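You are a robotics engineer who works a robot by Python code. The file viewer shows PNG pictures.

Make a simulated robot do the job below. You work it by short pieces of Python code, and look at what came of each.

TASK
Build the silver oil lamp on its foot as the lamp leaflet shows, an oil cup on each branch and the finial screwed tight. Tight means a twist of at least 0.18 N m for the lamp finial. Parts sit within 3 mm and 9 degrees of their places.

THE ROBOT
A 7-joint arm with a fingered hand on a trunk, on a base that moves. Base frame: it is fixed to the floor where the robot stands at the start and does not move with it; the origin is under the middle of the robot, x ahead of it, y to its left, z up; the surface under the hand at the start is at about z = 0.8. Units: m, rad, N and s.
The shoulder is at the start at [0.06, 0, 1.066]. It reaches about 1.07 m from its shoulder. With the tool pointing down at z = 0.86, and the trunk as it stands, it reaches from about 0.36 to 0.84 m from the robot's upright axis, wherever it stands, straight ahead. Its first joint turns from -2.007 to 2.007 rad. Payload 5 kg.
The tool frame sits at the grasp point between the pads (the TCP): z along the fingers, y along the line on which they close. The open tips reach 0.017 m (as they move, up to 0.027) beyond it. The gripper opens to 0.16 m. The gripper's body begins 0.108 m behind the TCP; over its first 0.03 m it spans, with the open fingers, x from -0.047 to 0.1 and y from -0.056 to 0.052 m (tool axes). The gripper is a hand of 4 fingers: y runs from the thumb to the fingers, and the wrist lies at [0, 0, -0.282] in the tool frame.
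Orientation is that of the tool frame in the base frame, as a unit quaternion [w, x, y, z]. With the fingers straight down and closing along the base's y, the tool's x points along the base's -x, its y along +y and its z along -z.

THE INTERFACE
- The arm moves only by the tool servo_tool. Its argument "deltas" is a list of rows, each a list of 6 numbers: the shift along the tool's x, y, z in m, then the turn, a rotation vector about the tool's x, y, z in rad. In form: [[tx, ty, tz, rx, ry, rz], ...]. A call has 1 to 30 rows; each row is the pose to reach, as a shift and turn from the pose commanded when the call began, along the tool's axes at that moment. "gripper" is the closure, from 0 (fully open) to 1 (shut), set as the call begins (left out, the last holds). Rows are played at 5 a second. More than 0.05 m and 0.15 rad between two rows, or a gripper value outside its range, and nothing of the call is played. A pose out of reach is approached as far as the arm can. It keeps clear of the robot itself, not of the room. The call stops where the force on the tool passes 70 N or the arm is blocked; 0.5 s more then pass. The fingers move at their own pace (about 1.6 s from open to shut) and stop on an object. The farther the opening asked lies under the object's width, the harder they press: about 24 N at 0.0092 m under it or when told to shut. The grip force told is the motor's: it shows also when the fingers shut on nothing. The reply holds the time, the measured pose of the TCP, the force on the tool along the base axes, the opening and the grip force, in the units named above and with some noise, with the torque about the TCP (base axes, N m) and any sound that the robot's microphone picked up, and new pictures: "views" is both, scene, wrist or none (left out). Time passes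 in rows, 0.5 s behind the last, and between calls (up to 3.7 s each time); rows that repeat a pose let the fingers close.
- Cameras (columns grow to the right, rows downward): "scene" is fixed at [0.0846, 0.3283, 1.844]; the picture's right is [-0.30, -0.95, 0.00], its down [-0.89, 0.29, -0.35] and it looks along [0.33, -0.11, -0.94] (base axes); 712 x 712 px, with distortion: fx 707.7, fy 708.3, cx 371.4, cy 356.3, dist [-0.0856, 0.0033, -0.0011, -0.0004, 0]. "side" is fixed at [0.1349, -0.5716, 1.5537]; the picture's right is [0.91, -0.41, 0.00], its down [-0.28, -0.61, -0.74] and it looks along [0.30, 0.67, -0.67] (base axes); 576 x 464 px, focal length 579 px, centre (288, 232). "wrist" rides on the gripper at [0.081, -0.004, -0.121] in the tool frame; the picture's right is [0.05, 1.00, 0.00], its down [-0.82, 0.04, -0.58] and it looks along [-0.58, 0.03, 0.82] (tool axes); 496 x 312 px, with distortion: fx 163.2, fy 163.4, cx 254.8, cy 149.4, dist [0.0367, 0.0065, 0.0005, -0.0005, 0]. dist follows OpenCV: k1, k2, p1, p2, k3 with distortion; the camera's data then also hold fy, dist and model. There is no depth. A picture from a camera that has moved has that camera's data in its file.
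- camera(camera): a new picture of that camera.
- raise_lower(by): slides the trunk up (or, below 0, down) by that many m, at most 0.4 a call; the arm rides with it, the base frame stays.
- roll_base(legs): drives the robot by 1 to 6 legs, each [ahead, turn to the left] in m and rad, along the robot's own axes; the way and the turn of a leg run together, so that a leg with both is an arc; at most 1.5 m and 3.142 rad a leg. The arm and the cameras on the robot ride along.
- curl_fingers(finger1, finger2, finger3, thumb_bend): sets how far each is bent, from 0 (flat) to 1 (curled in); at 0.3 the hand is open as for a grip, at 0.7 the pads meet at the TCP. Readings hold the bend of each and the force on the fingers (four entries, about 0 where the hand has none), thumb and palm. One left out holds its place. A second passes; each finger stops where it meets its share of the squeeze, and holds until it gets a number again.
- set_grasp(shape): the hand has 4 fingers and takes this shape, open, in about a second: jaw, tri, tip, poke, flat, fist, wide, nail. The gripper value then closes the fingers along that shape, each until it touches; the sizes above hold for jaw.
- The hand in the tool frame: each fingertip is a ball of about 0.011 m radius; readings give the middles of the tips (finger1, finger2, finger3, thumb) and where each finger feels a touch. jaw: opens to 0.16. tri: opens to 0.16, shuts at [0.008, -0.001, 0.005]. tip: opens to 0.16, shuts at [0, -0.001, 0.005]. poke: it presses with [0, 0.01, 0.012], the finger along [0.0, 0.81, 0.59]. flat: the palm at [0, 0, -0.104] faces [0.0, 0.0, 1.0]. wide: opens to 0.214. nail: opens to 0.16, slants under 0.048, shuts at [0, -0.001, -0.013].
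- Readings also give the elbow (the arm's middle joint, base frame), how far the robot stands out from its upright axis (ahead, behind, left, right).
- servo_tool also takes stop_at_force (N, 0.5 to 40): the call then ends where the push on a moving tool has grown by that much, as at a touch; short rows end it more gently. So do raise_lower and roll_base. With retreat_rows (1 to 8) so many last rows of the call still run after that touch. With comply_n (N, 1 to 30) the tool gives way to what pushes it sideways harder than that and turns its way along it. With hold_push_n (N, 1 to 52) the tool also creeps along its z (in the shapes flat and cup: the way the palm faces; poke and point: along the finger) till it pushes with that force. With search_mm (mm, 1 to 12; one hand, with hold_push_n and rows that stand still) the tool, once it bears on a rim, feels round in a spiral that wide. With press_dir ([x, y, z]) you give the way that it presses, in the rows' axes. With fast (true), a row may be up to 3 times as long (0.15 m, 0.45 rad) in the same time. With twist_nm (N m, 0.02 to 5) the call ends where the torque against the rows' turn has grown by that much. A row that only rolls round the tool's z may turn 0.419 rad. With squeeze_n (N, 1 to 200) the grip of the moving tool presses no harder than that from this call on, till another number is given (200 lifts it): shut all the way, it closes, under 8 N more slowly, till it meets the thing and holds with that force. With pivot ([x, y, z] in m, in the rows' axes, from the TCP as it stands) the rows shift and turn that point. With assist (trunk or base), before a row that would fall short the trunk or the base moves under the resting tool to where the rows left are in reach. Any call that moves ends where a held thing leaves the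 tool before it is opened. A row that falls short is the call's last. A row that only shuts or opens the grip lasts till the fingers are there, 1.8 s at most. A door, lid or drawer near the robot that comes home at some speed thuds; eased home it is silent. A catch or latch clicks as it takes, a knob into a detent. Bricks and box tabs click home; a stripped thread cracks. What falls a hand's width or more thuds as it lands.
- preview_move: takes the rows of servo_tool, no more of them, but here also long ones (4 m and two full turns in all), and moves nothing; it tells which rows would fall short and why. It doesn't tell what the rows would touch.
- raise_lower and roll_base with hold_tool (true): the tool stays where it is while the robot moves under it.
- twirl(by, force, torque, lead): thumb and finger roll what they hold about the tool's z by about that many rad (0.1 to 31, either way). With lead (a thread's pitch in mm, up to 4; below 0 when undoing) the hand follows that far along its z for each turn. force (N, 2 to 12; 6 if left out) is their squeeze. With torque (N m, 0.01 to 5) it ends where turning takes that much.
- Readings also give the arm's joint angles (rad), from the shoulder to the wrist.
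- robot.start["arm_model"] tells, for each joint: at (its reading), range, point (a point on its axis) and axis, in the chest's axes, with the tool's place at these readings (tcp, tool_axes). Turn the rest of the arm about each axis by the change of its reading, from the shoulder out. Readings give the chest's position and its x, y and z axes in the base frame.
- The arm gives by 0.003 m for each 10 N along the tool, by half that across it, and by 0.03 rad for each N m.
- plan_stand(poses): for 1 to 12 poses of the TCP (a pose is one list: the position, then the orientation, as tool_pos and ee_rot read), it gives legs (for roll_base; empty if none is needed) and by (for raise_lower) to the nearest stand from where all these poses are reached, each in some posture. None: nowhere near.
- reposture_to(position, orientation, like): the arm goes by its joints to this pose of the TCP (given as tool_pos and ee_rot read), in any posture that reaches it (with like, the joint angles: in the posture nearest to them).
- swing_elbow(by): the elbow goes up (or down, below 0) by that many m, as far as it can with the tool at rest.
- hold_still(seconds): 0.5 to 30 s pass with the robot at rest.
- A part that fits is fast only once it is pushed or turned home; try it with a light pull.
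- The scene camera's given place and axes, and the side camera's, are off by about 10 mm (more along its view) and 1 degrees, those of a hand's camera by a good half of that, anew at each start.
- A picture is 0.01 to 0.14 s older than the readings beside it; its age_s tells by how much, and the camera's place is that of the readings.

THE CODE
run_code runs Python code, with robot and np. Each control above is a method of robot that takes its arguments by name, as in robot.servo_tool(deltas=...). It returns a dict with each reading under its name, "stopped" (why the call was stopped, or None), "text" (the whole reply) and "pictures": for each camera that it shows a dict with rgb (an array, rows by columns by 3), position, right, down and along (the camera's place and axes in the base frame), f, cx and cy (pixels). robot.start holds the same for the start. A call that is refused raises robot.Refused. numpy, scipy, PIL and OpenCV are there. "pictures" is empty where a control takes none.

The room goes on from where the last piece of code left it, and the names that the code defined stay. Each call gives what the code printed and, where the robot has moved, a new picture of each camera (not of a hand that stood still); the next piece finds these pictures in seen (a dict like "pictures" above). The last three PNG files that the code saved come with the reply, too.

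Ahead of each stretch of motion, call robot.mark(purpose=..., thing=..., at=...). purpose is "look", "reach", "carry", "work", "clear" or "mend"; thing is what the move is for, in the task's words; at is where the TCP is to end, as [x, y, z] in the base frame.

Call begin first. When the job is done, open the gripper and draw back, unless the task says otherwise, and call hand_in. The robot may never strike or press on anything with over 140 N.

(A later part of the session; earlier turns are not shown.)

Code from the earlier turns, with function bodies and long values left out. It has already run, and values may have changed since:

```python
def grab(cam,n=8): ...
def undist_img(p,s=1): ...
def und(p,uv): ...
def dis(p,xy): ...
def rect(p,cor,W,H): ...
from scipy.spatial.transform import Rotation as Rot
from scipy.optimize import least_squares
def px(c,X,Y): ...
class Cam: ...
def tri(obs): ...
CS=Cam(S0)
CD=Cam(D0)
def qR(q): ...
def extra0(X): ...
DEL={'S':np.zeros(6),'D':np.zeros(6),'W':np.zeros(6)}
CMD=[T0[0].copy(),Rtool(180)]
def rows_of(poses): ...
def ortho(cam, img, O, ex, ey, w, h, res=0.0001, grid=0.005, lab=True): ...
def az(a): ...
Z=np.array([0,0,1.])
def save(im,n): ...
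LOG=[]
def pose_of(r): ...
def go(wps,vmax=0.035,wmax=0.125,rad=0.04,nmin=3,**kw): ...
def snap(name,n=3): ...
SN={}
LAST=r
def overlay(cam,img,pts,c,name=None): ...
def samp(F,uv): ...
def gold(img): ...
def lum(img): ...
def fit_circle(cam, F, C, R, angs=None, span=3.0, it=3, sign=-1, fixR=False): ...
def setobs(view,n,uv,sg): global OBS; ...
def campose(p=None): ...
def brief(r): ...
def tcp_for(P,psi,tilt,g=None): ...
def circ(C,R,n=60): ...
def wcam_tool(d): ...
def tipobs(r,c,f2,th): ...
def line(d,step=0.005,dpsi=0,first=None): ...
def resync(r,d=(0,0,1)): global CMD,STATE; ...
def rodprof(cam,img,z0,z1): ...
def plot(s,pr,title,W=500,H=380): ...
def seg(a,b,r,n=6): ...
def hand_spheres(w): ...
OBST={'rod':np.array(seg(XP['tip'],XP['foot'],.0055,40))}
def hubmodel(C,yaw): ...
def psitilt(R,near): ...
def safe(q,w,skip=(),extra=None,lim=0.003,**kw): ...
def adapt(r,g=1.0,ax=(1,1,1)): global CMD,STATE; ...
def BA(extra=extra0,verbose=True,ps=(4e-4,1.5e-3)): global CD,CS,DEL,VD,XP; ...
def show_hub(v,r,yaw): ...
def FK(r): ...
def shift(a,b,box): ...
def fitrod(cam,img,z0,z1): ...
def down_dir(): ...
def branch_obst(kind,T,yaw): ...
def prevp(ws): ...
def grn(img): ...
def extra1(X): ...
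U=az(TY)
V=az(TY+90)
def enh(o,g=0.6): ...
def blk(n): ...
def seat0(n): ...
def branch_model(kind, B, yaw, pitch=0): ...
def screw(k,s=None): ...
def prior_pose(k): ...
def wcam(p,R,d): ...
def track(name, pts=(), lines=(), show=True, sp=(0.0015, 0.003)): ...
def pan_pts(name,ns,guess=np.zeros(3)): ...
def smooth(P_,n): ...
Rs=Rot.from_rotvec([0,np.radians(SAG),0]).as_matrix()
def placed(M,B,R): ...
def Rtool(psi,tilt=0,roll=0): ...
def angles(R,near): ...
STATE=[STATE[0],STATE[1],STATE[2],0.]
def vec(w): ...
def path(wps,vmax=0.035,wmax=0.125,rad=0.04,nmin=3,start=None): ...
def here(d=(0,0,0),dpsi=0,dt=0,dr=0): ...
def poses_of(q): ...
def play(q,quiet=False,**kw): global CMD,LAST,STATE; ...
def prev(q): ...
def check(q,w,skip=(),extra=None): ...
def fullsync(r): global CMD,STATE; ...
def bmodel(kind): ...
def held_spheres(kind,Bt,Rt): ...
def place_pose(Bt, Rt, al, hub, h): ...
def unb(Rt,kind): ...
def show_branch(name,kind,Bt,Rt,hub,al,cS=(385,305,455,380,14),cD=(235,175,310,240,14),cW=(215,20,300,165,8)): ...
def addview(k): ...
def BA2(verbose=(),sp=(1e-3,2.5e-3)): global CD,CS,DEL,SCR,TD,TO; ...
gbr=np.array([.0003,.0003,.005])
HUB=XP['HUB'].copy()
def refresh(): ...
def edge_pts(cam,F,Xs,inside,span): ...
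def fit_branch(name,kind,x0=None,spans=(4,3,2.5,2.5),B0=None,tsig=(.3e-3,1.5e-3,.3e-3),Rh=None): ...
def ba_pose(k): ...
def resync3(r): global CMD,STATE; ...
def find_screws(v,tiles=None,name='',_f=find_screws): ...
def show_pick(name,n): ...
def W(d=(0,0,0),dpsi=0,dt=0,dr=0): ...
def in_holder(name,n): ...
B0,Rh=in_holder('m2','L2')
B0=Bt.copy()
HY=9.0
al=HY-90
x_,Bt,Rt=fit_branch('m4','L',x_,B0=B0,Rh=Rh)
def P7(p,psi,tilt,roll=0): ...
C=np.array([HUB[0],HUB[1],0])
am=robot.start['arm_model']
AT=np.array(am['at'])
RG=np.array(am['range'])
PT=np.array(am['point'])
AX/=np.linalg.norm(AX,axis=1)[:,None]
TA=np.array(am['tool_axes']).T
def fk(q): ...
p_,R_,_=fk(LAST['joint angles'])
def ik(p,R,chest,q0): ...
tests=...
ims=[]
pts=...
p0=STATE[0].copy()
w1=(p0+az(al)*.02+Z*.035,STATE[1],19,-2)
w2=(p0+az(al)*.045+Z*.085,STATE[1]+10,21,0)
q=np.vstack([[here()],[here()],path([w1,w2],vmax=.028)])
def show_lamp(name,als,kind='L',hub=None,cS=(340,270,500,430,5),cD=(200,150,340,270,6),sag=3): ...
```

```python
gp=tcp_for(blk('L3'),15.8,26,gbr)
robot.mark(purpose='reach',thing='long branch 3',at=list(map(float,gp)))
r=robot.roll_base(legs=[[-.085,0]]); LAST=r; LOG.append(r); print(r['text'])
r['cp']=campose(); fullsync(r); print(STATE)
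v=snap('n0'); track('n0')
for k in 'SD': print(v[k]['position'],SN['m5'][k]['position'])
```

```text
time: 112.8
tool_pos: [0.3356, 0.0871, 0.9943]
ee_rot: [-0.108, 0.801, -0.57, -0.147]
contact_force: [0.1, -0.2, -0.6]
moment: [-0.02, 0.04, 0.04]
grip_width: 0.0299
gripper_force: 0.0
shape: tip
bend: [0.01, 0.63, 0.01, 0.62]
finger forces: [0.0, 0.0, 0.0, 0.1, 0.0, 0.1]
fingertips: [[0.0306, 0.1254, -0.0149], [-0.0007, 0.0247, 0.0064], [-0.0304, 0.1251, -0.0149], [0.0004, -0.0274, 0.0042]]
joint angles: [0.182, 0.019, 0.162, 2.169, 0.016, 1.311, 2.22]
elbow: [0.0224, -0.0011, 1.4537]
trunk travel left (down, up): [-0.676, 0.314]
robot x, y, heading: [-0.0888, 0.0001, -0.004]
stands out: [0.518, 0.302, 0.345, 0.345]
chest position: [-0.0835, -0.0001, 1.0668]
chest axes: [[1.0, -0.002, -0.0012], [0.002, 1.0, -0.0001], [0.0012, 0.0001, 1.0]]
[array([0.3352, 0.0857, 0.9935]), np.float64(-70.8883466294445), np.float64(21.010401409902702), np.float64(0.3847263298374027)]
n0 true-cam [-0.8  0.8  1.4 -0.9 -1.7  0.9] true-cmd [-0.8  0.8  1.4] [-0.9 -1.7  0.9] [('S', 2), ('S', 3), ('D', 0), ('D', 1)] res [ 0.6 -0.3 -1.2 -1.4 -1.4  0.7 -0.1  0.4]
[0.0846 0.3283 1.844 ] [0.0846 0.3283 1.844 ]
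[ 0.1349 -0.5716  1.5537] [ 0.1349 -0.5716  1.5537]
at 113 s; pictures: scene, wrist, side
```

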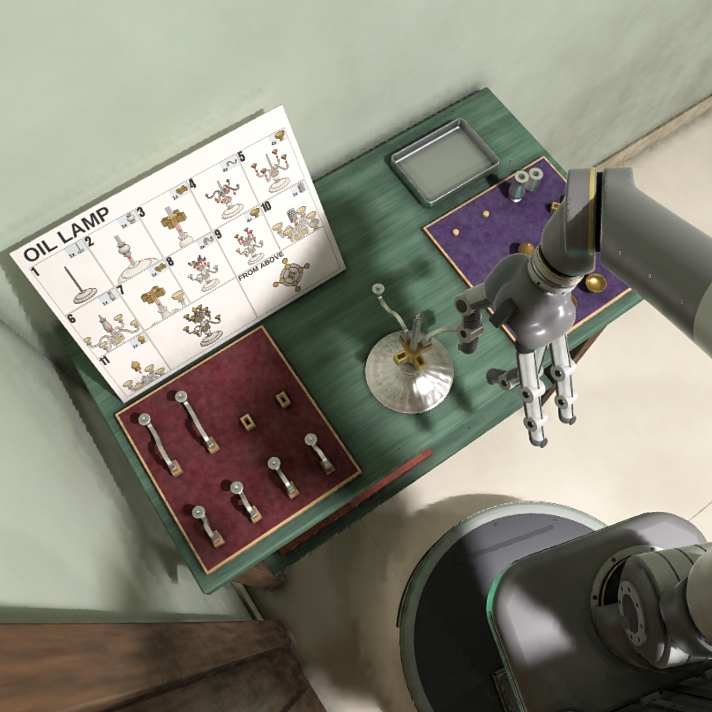

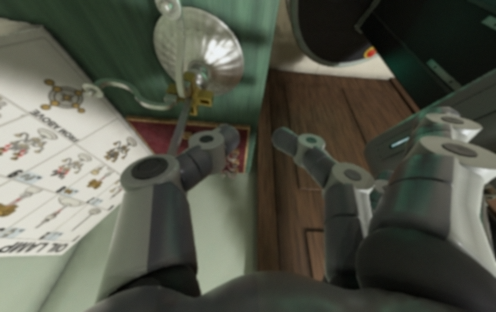

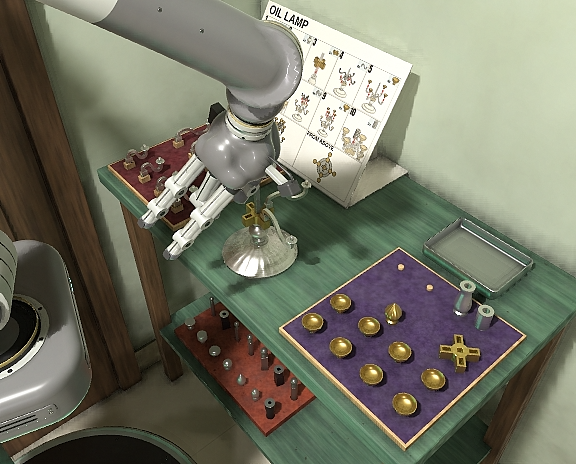

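```python
hov=gp+Z*.028
wps=[(np.array([.325,.17,.995]),-45,22,0),(np.array([.35,.33,.965]),0,25,0),(hov+Z*.045-V*.02,15.8,26,0),(hov,15.8,26,0)]
q=path(wps,vmax=.035,rad=.05)
r=safe(q,.03,lim=.008)
v=snap('n1'); pts=pan_pts('n1',['L3','L4']); track('n1',pts); show_pick('n1','L3')
```

```text
18 rows; every row is in reach {'rod': (0.0067, [0.0, -0.057, -0.048], [0.329, 0.138, 0.994]), 'L3': (0.0142, [0.0, 0.026, 0.005], [0.389, 0.479, 0.867])}
Traceback (most recent call last):
  File "code82", line 4, in <module>
    r=safe(q,.03,lim=.008)
  File "code24", line 16, in safe
    assert all(x[0]>lim for x in c.values()), 'clearance'
           ~~~^^^^^^^^^^^^^^^^^^^^^^^^^^^^^^
AssertionError: clearance
at 113 s; pictures: scene, wrist, side
```

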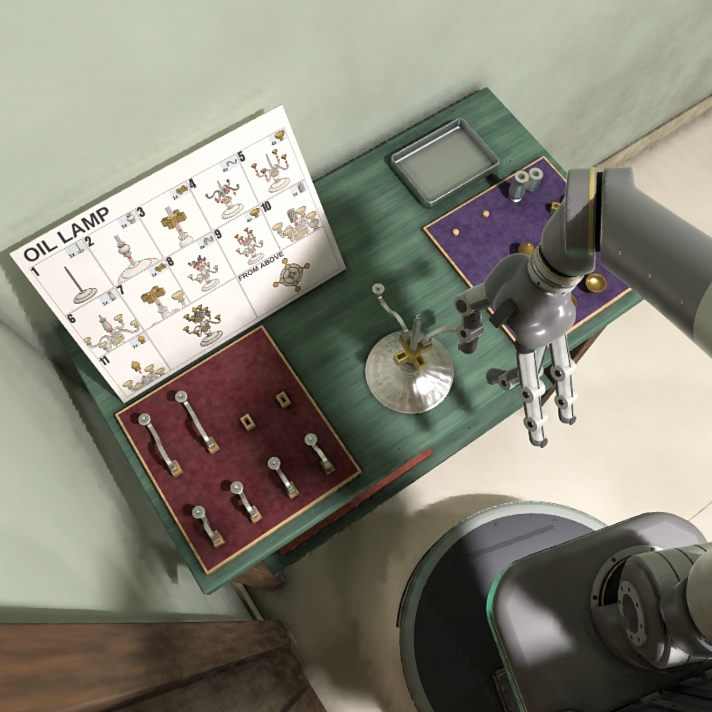

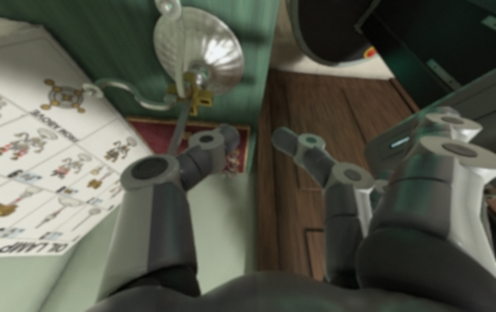

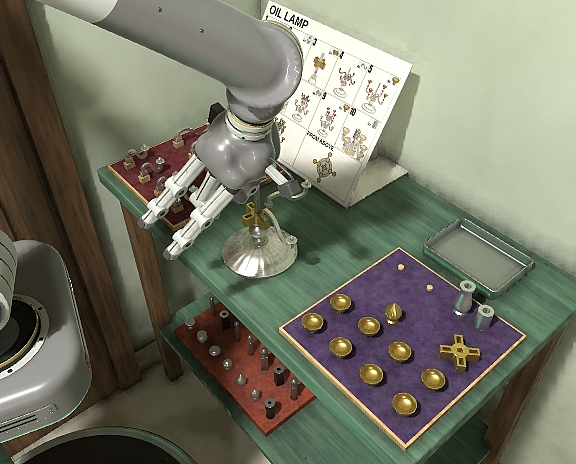

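```python
wps=[(np.array([.312,.15,1.008]),-50,22,0),(np.array([.345,.33,.97]),0,25,0),(hov+Z*.045-V*.02,15.8,26,0),(hov,15.8,26,0)]
q=path(wps,vmax=.035,rad=.05)
r=safe(q,.03,lim=.010)
v=snap('n1'); pts=pan_pts('n1',['L3','L4']); track('n1',pts); show_pick('n1','L3')
```

```text
18 rows; every row is in reach {'rod': (0.0189, [0.0, -0.053, -0.04], [0.321, 0.124, 1.002]), 'L3': (0.0142, [0.0, 0.026, 0.005], [0.389, 0.479, 0.867])}
t 116.8 pos [0.3901 0.4807 0.868 ] err mm [0.9262 1.5671 1.0514] rot [-0.0004  0.0023  0.0001] F [0.3, 0.2, -0.6] M [0.02, 0.0, 0.03] w 0.0299 gf 0.0 stop None
   tips [-0.0007, 0.0247, 0.0064] [0.0004, -0.0274, 0.0042] ff [0.0, 0.0, 0.1, 0.0, 0.0, 0.1] q [-0.597, 1.1, 0.421, 0.857, -0.773, 1.979, 1.531]
    ["joints allow a turn about the tool's z of: [1.571, -4.712]"]
   cam-derived err mm [-0.4675 -0.5198  1.2871] rot [ 0.0035  0.0034 -0.0026]
L3 [-0.6 -1.5] -0.3 0.17
L4 [-0.5 -0.8] 0.18 0.17
n1 true-cam [ 0.2  1.1 -0.7 -1.6 -0.1  2.1] true-cmd [-0.2  0.6  0.6] [ 2.   3.2 -0.5] [('S', 3), ('S', 4), ('D', 2), ('D', 3)] res [ 0.2  0.2 -0.2 -1.1 -0.7  1.3 -0.2 -0.1 -0.2 -0.4  0.3  0.2]
pinch - block (u,v,z) mm [-0.07  0.64 28.6 ] angles [15.8 26.1  0.2]
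at 117 s; pictures: scene, wrist, side, a.png
```

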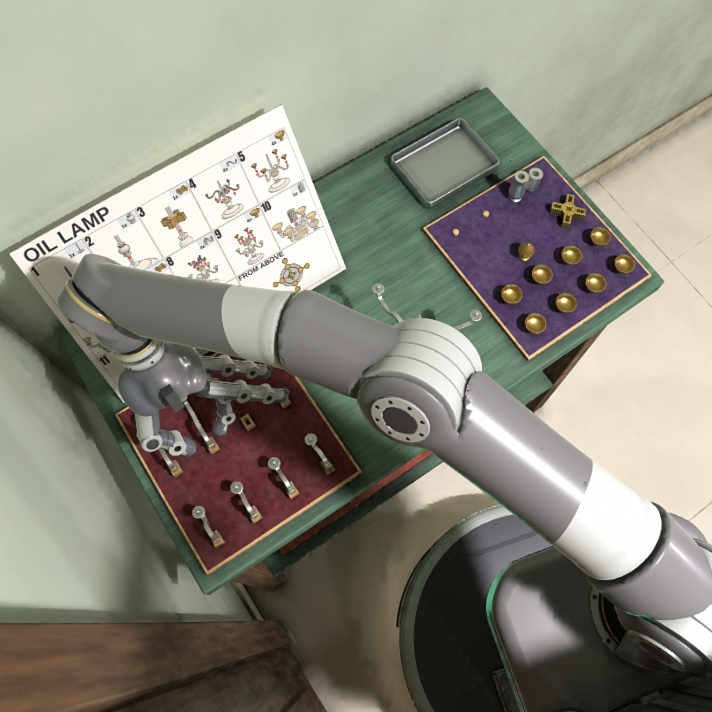

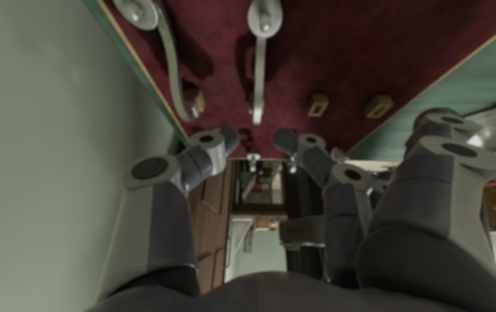

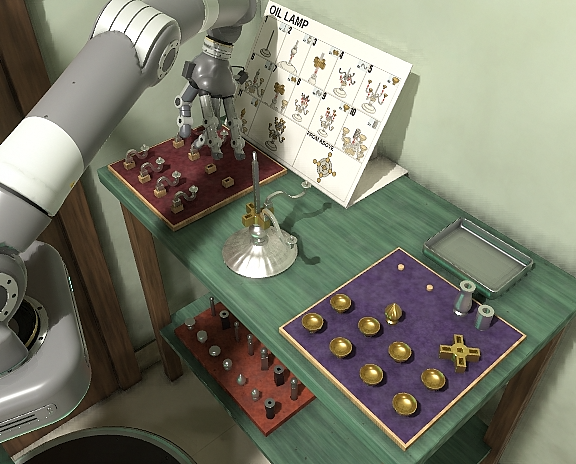

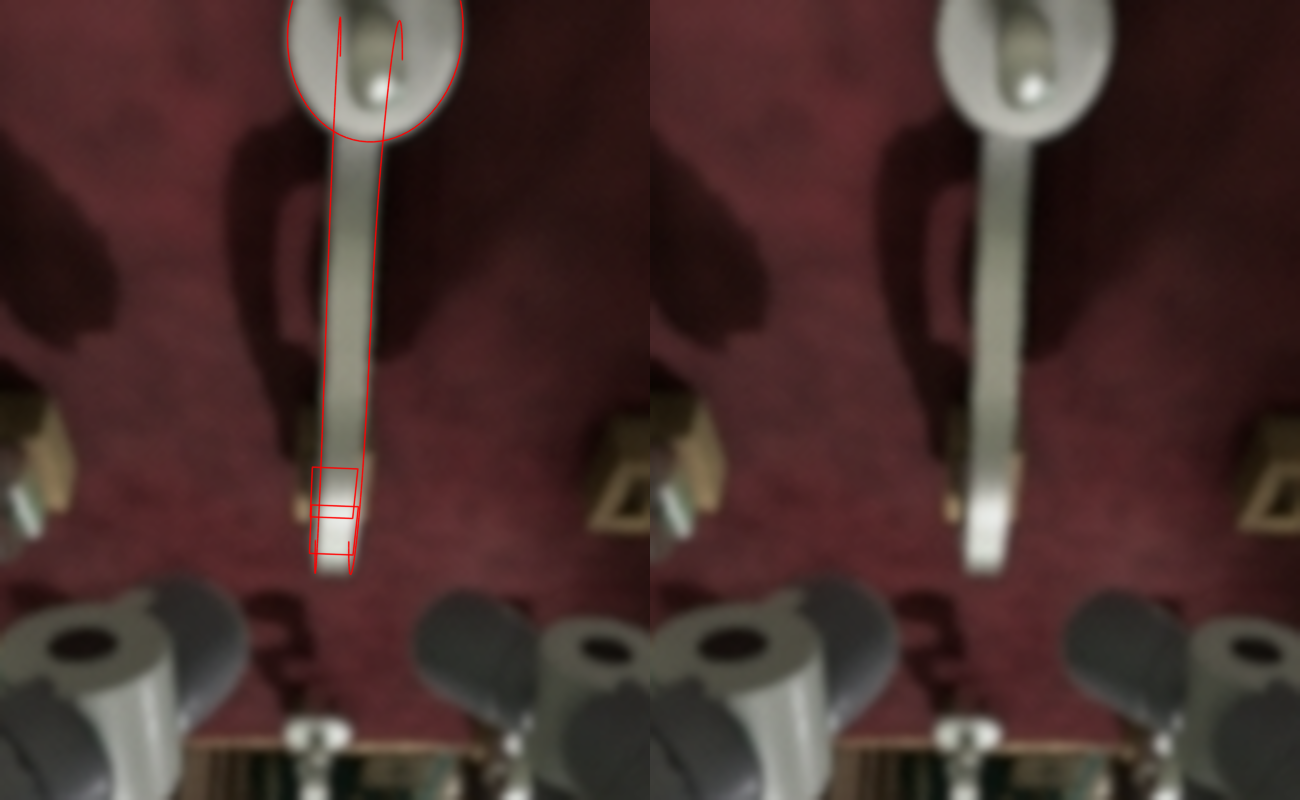

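```python
def hov_err(name,n):
    p,R=SN[name]['T']; return np.c_[U,V,Z].T@((p+R@gbr)-blk(n))
def pick_branch(n,hv,nm,others,gain=.75,dz=.0006):
    global B0,Rh,x_
    e=hov_err(hv,n); d=-U*e[0]*gain-V*e[1]*gain-Z*(e[2]-dz)
    r=safe(path([W(d)],vmax=.014),.03,lim=.001)
    snap(nm+'a'); track(nm+'a',pan_pts(nm+'a',[n]+others)); e=hov_err(nm+'a',n); print('at block',np.round(e*1e3,2))
    assert np.abs(e).max()<.0018
    r=play([here()]*7,gripper=1,squeeze_n=24)
    snap(nm+'b'); track(nm+'b',pan_pts(nm+'b',others))
    B1,Rh=in_holder(nm+'b',n); B0=(B1+in_holder(nm+'a',n)[0])/2; print('B0',B0)
    x_,_,_=fit_branch(nm+'b',n[0],None,B0=B0,Rh=Rh); OBST.pop(n,None)
pick_branch('L3','n1','n2',['L4'])
```

```text
5 rows; every row is in reach {'L3': (0.009, [0.0, 0.026, 0.005], [0.389, 0.479, 0.839]), 'L4': (0.0027, [0.0, -0.046, -0.025], [0.389, 0.479, 0.839])}
t 118.2 pos [0.3878 0.4791 0.8391] err mm [-1.5585  0.4172  0.1475] rot [-0.0002  0.0004  0.0002] F [0.0, -0.8, 0.5] M [-0.01, 0.01, -0.01] w 0.0299 gf 0.0 stop None
   tips [-0.0007, 0.0247, 0.0064] [0.0004, -0.0274, 0.0042] ff [0.1, 0.1, 0.0, 0.0, 0.0, 0.0] q [-0.595, 1.129, 0.419, 0.876, -0.747, 1.911, 1.562]
    ["joints allow a turn about the tool's z of: [1.571, -4.712]"]
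   cam-derived err mm [-1.4185  2.0259  0.2201] rot [ 0.0034  0.0028 -0.0002]
L3 [0.2 1.2] 0.29 0.54
L4 [-0.4  1.5] -0.01 0.28
n2a true-cam [ 0.  -1.1 -0.4 -1.6  1.   0.6] true-cmd [-1.4  0.9 -0.2] [1.8 3.8 0.4] [('S', 3), ('S', 4), ('D', 2), ('D', 3)] res [-0.1  0.2  0.6 -0.6 -0.5  0.3 -0.4 -0.2  0.2  0. ]
at block [-1.08  0.77 -0.18]
t 120.7 pos [0.3874 0.4787 0.8386] err mm [-1.9585  0.0172 -0.3525] rot [-0.0024  0.0021  0.0006] F [1.0, -2.4, 0.3] M [-0.05, 0.01, 0.02] w 0.0023 gf 23.6 stop None
   tips [0.0001, 0.0116, 0.0069] [0.001, -0.0134, 0.0037] ff [0.0, 24.2, 0.0, 0.0, 21.7, 0.0] q [-0.595, 1.127, 0.419, 0.88, -0.747, 1.909, 1.564]
    ['mean force: [0.47, -1.05, 0.12]', 'touch: [-, [-0.0001, 0.0049, 0.0061], -, [0.0006, -0.004, 0.0035]]', "joints allow a turn about the tool's z of: [1.571, -4.712]"]
   cam-derived err mm [-1.0685  1.1102  0.2771] rot [ 0.0003  0.004  -0.0019]
L4 [0.5 0.9] 0.02 0.31
n2b true-cam [-1.  -0.6 -0.7  0.3 -0.7 -0.1] true-cmd [-2.   0.5 -0.4] [ 0.6  3.3 -2. ] [('S', 3), ('D', 2), ('D', 3)] res [-0.1  0.1  0.1  0.2  0.2 -0.3 -0.  -0. ]
B0 [0.0015 0.001  0.0041]
n2b shift mm [-0.09  0.02  0.1 ] roll,pitch,yaw deg [ 0.77  0.98 -0.5 ] bias [-0.    0.77] cost 18.6
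at 121 s; pictures: scene, wrist, side
```

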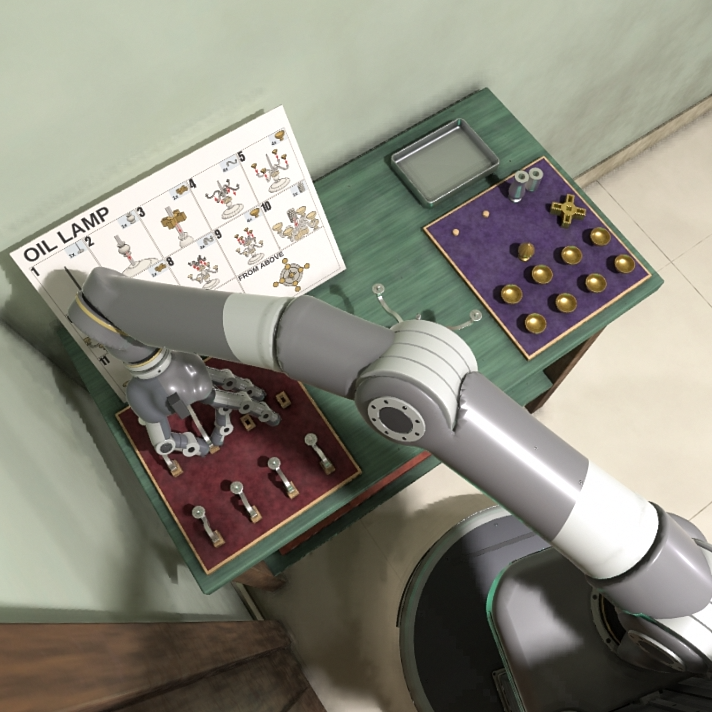

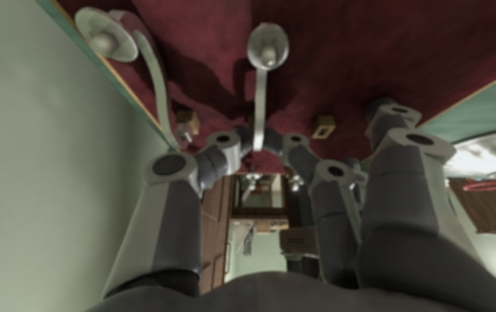

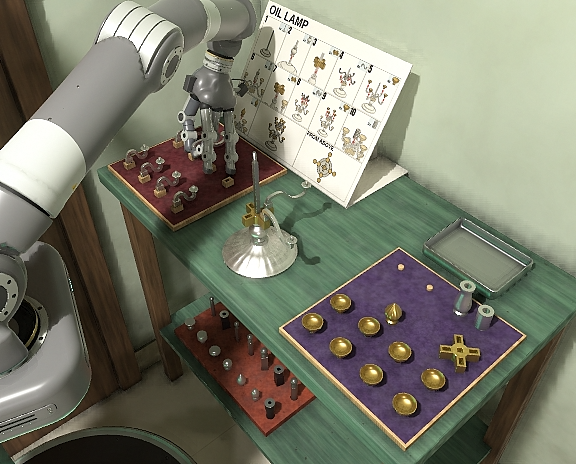

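```python
HY=10.0; al=HY+180
xs=np.array([0,0,0,.069,.135,-.026])
B0[1]=.0003
Bt=B0.copy(); Rt=unb(Rh@Rot.from_rotvec(xs[3:]).as_matrix(),'L')
pp=place_pose(Bt,Rt,al,HUB,.007); print(pp)
ex=held_spheres('L',Bt,Rt); p0=STATE[0].copy()
lift=[here(Z*.006),here(Z*.017)]
st=(p0+Z*.017,*STATE[1:])
wps=[(p0+Z*.06-V*.01,22,26,0),(np.array([.375,.36,.945]),70,22,0),(np.array([.35,.23,.965]),135,19,-1),(pp[0]+az(al)*.022+Z*.035,pp[1]-6,pp[2]+1,pp[3]),pp]
q=np.vstack([lift,path(wps,vmax=.03,wmax=.142,rad=.04,start=st)])
print(len(q),prev(q),check(q,.008,extra=ex))
```

```text
(array([0.3888, 0.1482, 0.929 ]), np.float64(190.61075540386352), np.float64(16.49066804255971), np.float64(-3.2439367360470963))
27 every row is in reach {'L4': (0.0139, [0.0, -0.036, -0.025], [0.389, 0.479, 0.845]), 'rod': (0.0064, [0.0, 0.014, 0.005], [0.389, 0.148, 0.929]), 'hub': (0.0051, [0.007, -0.001, 0.019], [0.389, 0.148, 0.929]), 'B3': (0.0027, [0.0, -0.018, 0.005], [0.389, 0.148, 0.929])}
at 121 s; pictures: scene, wrist, side
```

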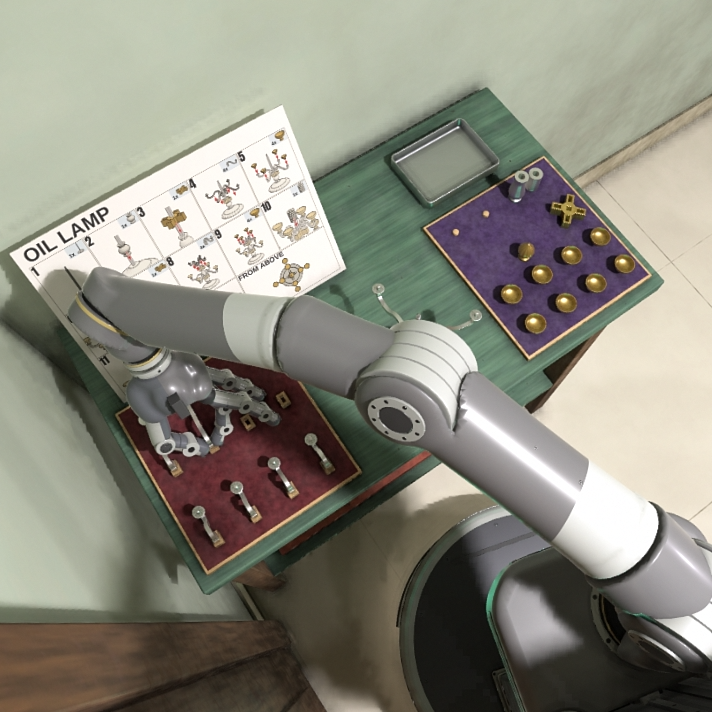

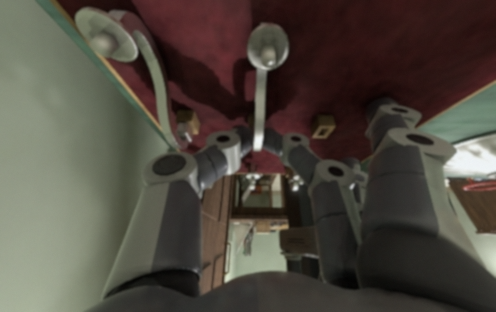

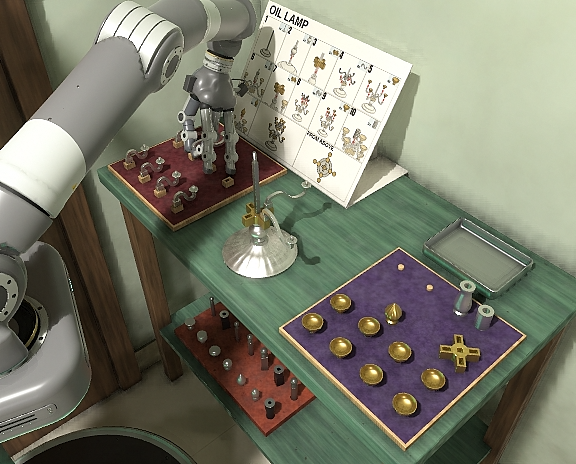

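```python
wps[-1]=(pp[0]+az(al)*.0015+Z*.001,*pp[1:])
q=np.vstack([lift,path(wps,vmax=.03,wmax=.142,rad=.04,start=st)])
robot.mark(purpose='carry',thing='long branch 3',at=list(map(float,pp[0]-Z*.019)))
r=safe(q,.008,extra=ex)
v=snap('n3'); track('n3')
x_,Bt,Rt=fit_branch('n3','L',xs,B0=B0,Rh=Rh); Rt=unb(Rt,'L')
show_branch('n3','L',Bt,Rt,HUB,al,cS=(385,325,455,400,14),cD=(205,185,280,250,14))
```

```text
27 rows; every row is in reach {'L4': (0.0139, [0.0, -0.036, -0.025], [0.389, 0.479, 0.845]), 'rod': (0.0076, [0.0, 0.014, 0.005], [0.387, 0.148, 0.93]), 'hub': (0.006, [0.007, -0.001, 0.019], [0.387, 0.148, 0.93]), 'B3': (0.0044, [0.0, -0.018, 0.005], [0.387, 0.148, 0.93])}
t 126.5 pos [0.3864 0.149  0.9313] err mm [-0.9306  1.0768  1.2878] rot [ 0.0038  0.0029 -0.0023] F [-1.0, -0.2, -0.5] M [0.0, -0.04, -0.03] w 0.0027 gf 23.8 stop None
   tips [0.0001, 0.0116, 0.0069] [-0.0005, -0.0131, 0.0026] ff [0.0, 23.6, 0.0, 0.0, 23.7, 0.0] q [0.113, 0.031, 0.459, 2.334, -0.15, 0.565, -1.541]
    ['touch: [-, [-0.0001, 0.0049, 0.0066], -, [0.0002, -0.0043, 0.0042]]', "joints allow a turn about the tool's z of: [4.538, -1.396]"]
   cam-derived err mm [-0.5353 -0.5538  0.6021] rot [ 0.0002  0.0011 -0.0065]
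n3 true-cam [-0.3  0.7  0.3 -0.1 -0.1 -0. ] true-cmd [-0.9  0.2  0.9] [ 0.2  1.  -6.5] [('D', 5)] res [0. 0.]
n3 shift mm [ 0.01 -0.21  0.01] roll,pitch,yaw deg [ 6.97  9.29 -2.54] bias [-0.16  0.11] cost 18.9
tenon - socket (out,left,up) mm [1.83 0.52 8.98] rot deg [ 3.1  1.5 -1.1]
at 127 s; pictures: scene, wrist, side, a.png, b.png, c.png
```

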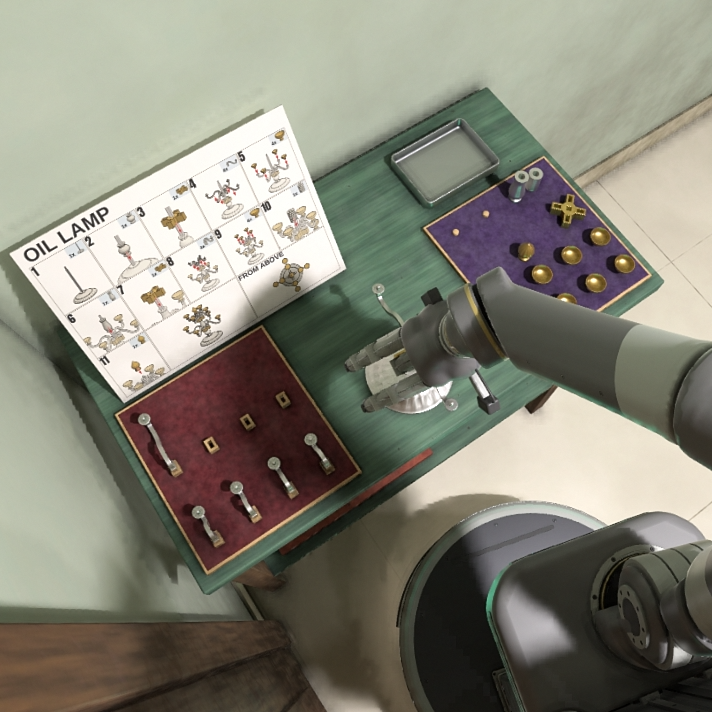

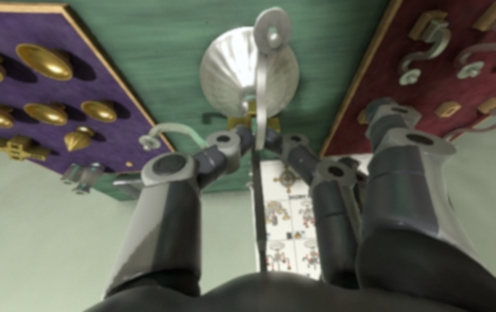

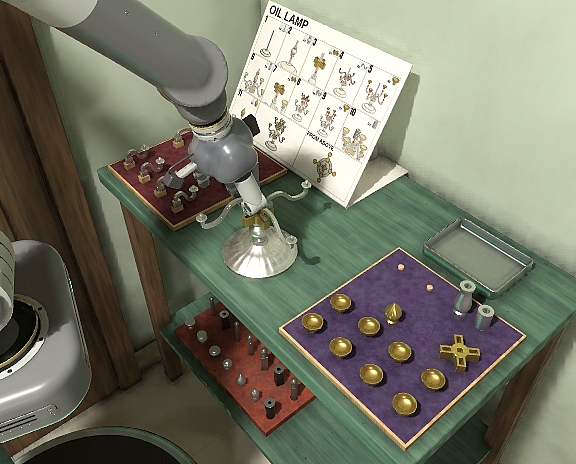

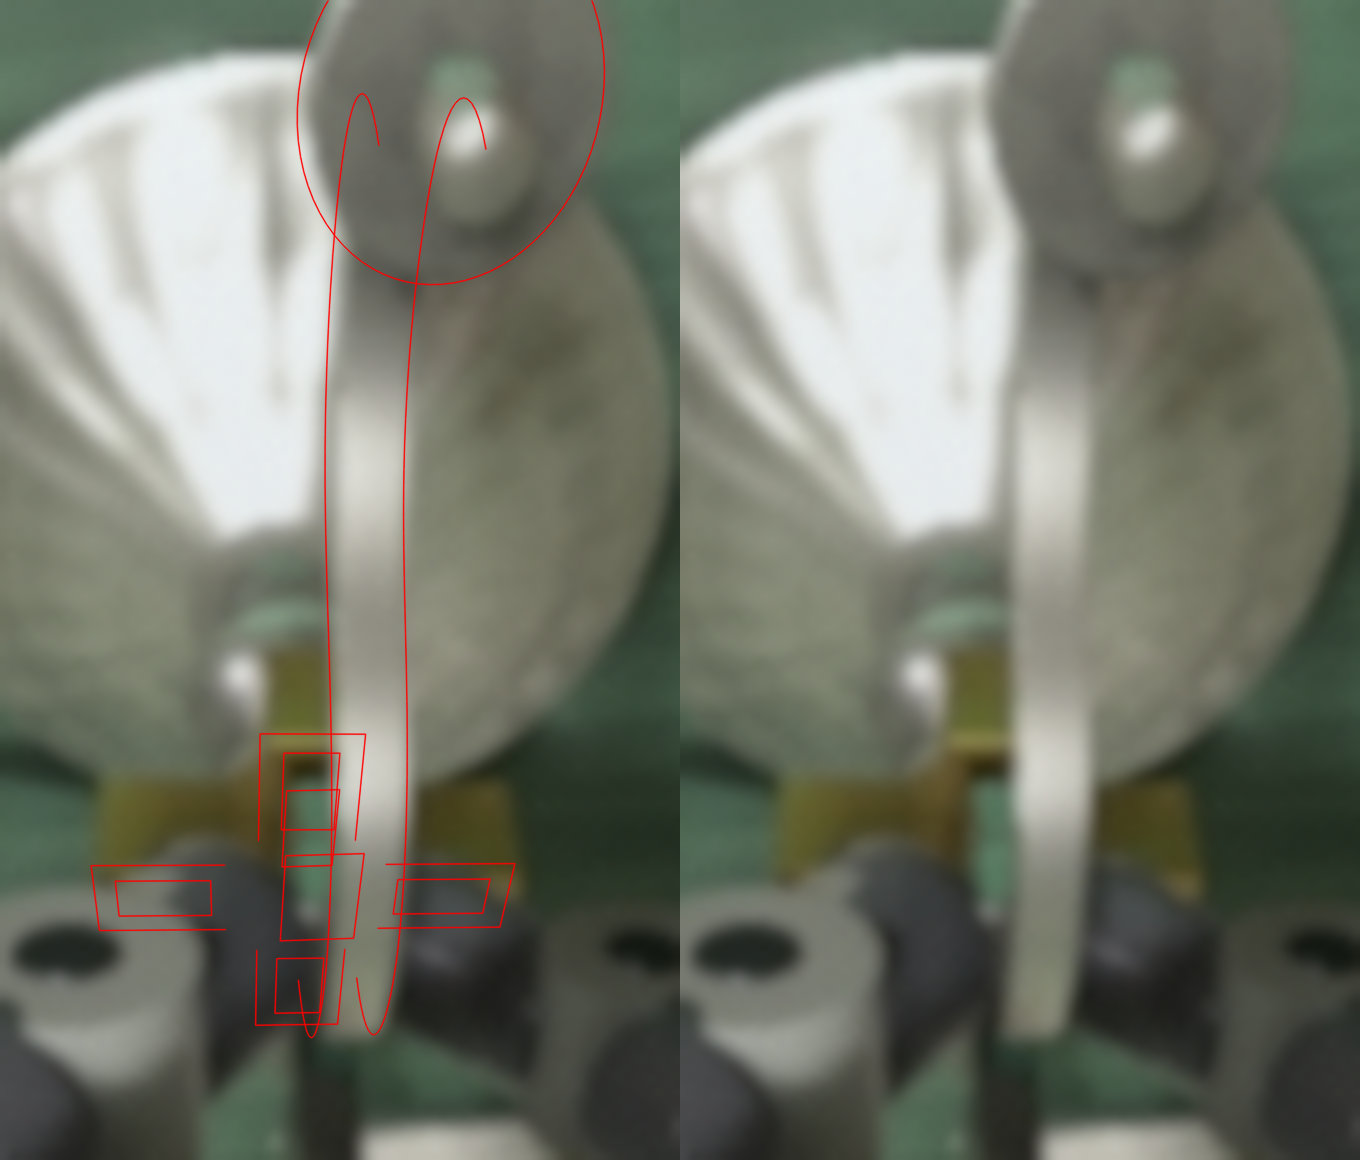

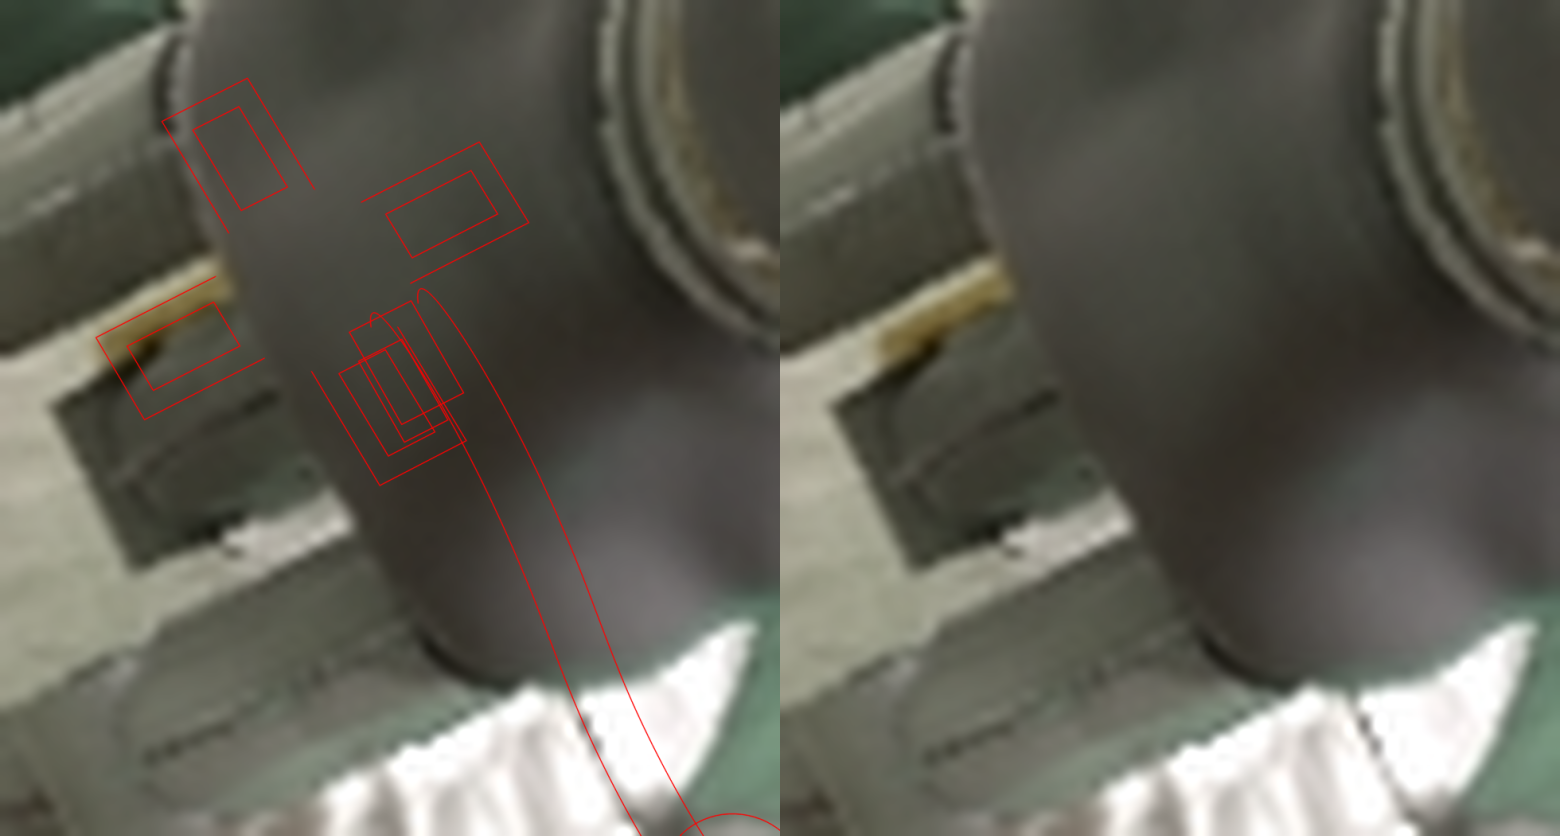

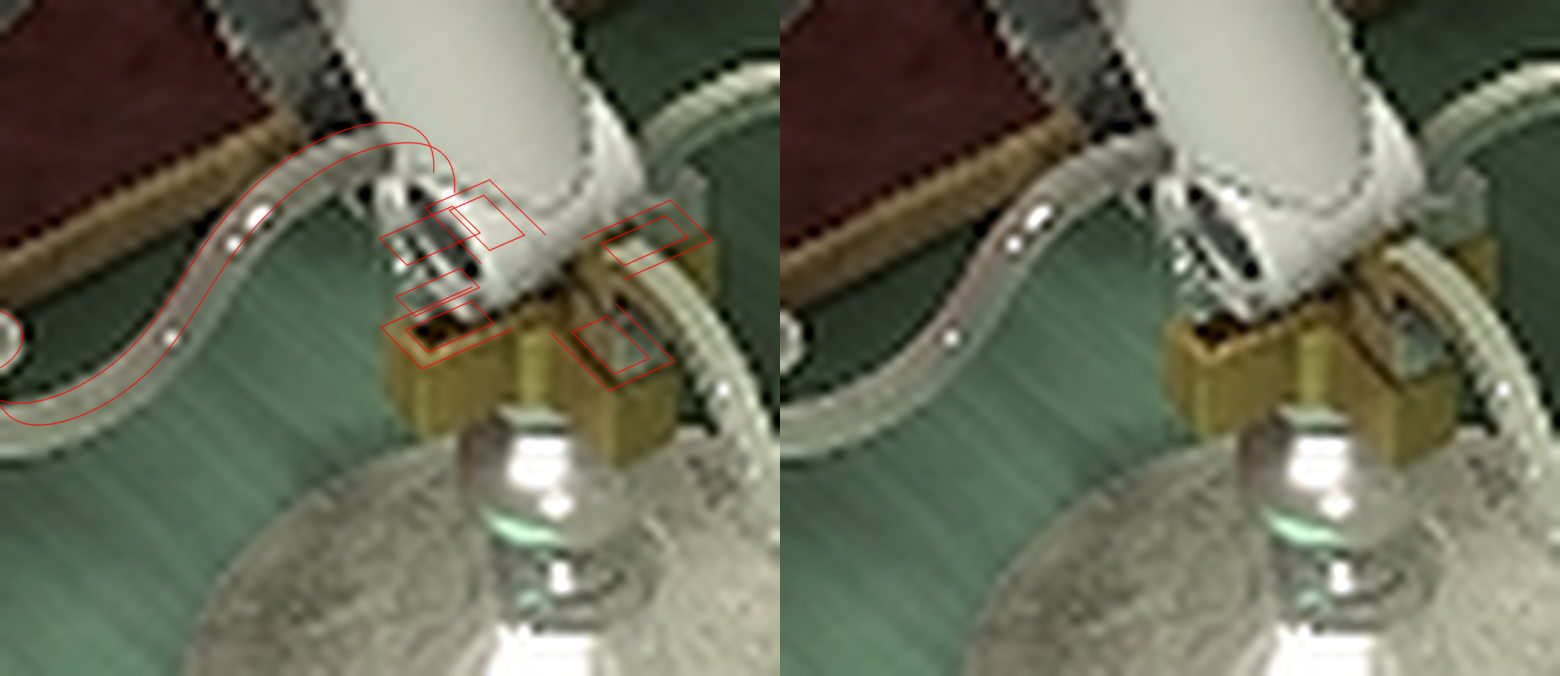

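```python
def insert_rows(name,Bt,Rt,al,hub,gain=.7,ptol=1.2,h0=.003,h1=-.0135,off=(0,0)):
    pT,RT=SN[name]['T']; e=(pT-CMD[0])*gain
    Rt2=Rt@Rot.from_rotvec([0,-np.radians(ptol),0]).as_matrix()   # leave a little of the sag
    a=place_pose(Bt,Rt2,al,hub,h0); R=Rtool(*a[1:]); ten=Bt+Rt@Rs@np.array([0,0,-.0195])
    p=hub+az(al)*(.0198+off[0])+az(al+90)*off[1]+Z*h0-R@ten-e
    w=np.r_[p,a[1:]]; s=here()
    q=[s+(w-s)*f for f in(.55,1.)]
    n=int(np.ceil((h0-h1)/.0035)); q+=[w+np.r_[0,0,(h1-h0)*(i+1)/n,0,0,0] for i in range(n)]
    return np.array(q)
q=insert_rows('n3',Bt,Rt,al,HUB); print(here(),q[1]); print(check(q[:-1],.008))
```

```text
[  0.3873   0.1479   0.93   190.6108  16.4907  -3.2439] [  0.3891   0.1476   0.9243 191.3879  16.1924  -6.3436]
{'rod': (0.004, [-0.032, 0.019, -0.122], [0.389, 0.148, 0.911]), 'hub': (0.0015, [0.0, -0.018, 0.005], [0.389, 0.148, 0.911]), 'B3': (-0.0007, [0.0, -0.018, 0.005], [0.389, 0.148, 0.911])}
at 127 s; pictures: none, as the robot has not moved
```

```python
r=play(q,stop_at_force=3.5)
if r['stopped']: resync(r)
v=snap('n4'); track('n4')
x_,Bt,Rt=fit_branch('n4','L',x_,B0=B0,Rh=Rh); Rt=unb(Rt,'L')
show_branch('n4','L',Bt,Rt,HUB,al,cS=(385,325,470,420,10),cD=(190,185,280,250,12))
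```

```text
t 128.7 pos [0.388  0.1488 0.9129] err mm [-1.1291  1.2302  5.1118] rot [ 0.0008 -0.0012  0.0035] F [-0.8, 0.3, 1.3] M [0.0, -0.05, 0.0] w 0.003 gf 24.1 stop stopped in row 7: the force on the tool changed by as much as was asked; the commanded pose now lies on the row's line, as far along as the tool got
   tips [0.0001, 0.0116, 0.0069] [-0.0005, -0.0131, 0.0026] ff [0.0, 24.4, 0.0, 0.1, 24.4, 0.0] q [0.14, 0.082, 0.449, 2.346, -0.026, 0.501, -1.67]
    ['touch: [-, [-0.0001, 0.0048, 0.0061], -, [-0.0005, -0.0037, 0.0037]]', "joints allow a turn about the tool's z of: [4.712, -1.396]", "stopped in row 7: the force on the tool changed by as much as was asked; the commanded pose now lies on the row's line, as far along as the tool got"]
   cam-derived err mm [0.2339 0.011  2.7677] rot [-0.0033  0.002   0.002 ]
n4 true-cam [-0.5  0.2  0.8  0.3 -0.  -0. ] true-cmd [-0.2  0.2  0.8] [-3.  2.  2.] [('D', 4), ('D', 5)] res [-0.6  0.5  0.6 -0.5]
n4 shift mm [ 0.06 -0.59  0.01] roll,pitch,yaw deg [ 6.44  8.98 -2.49] bias [-0.27  0.23] cost 11.8
tenon - socket (out,left,up) mm [ -0.16  -0.52 -10.56] rot deg [-0.4  0.7  0.1]
at 129 s; pictures: scene, wrist, side, a.png, b.png, c.png
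```

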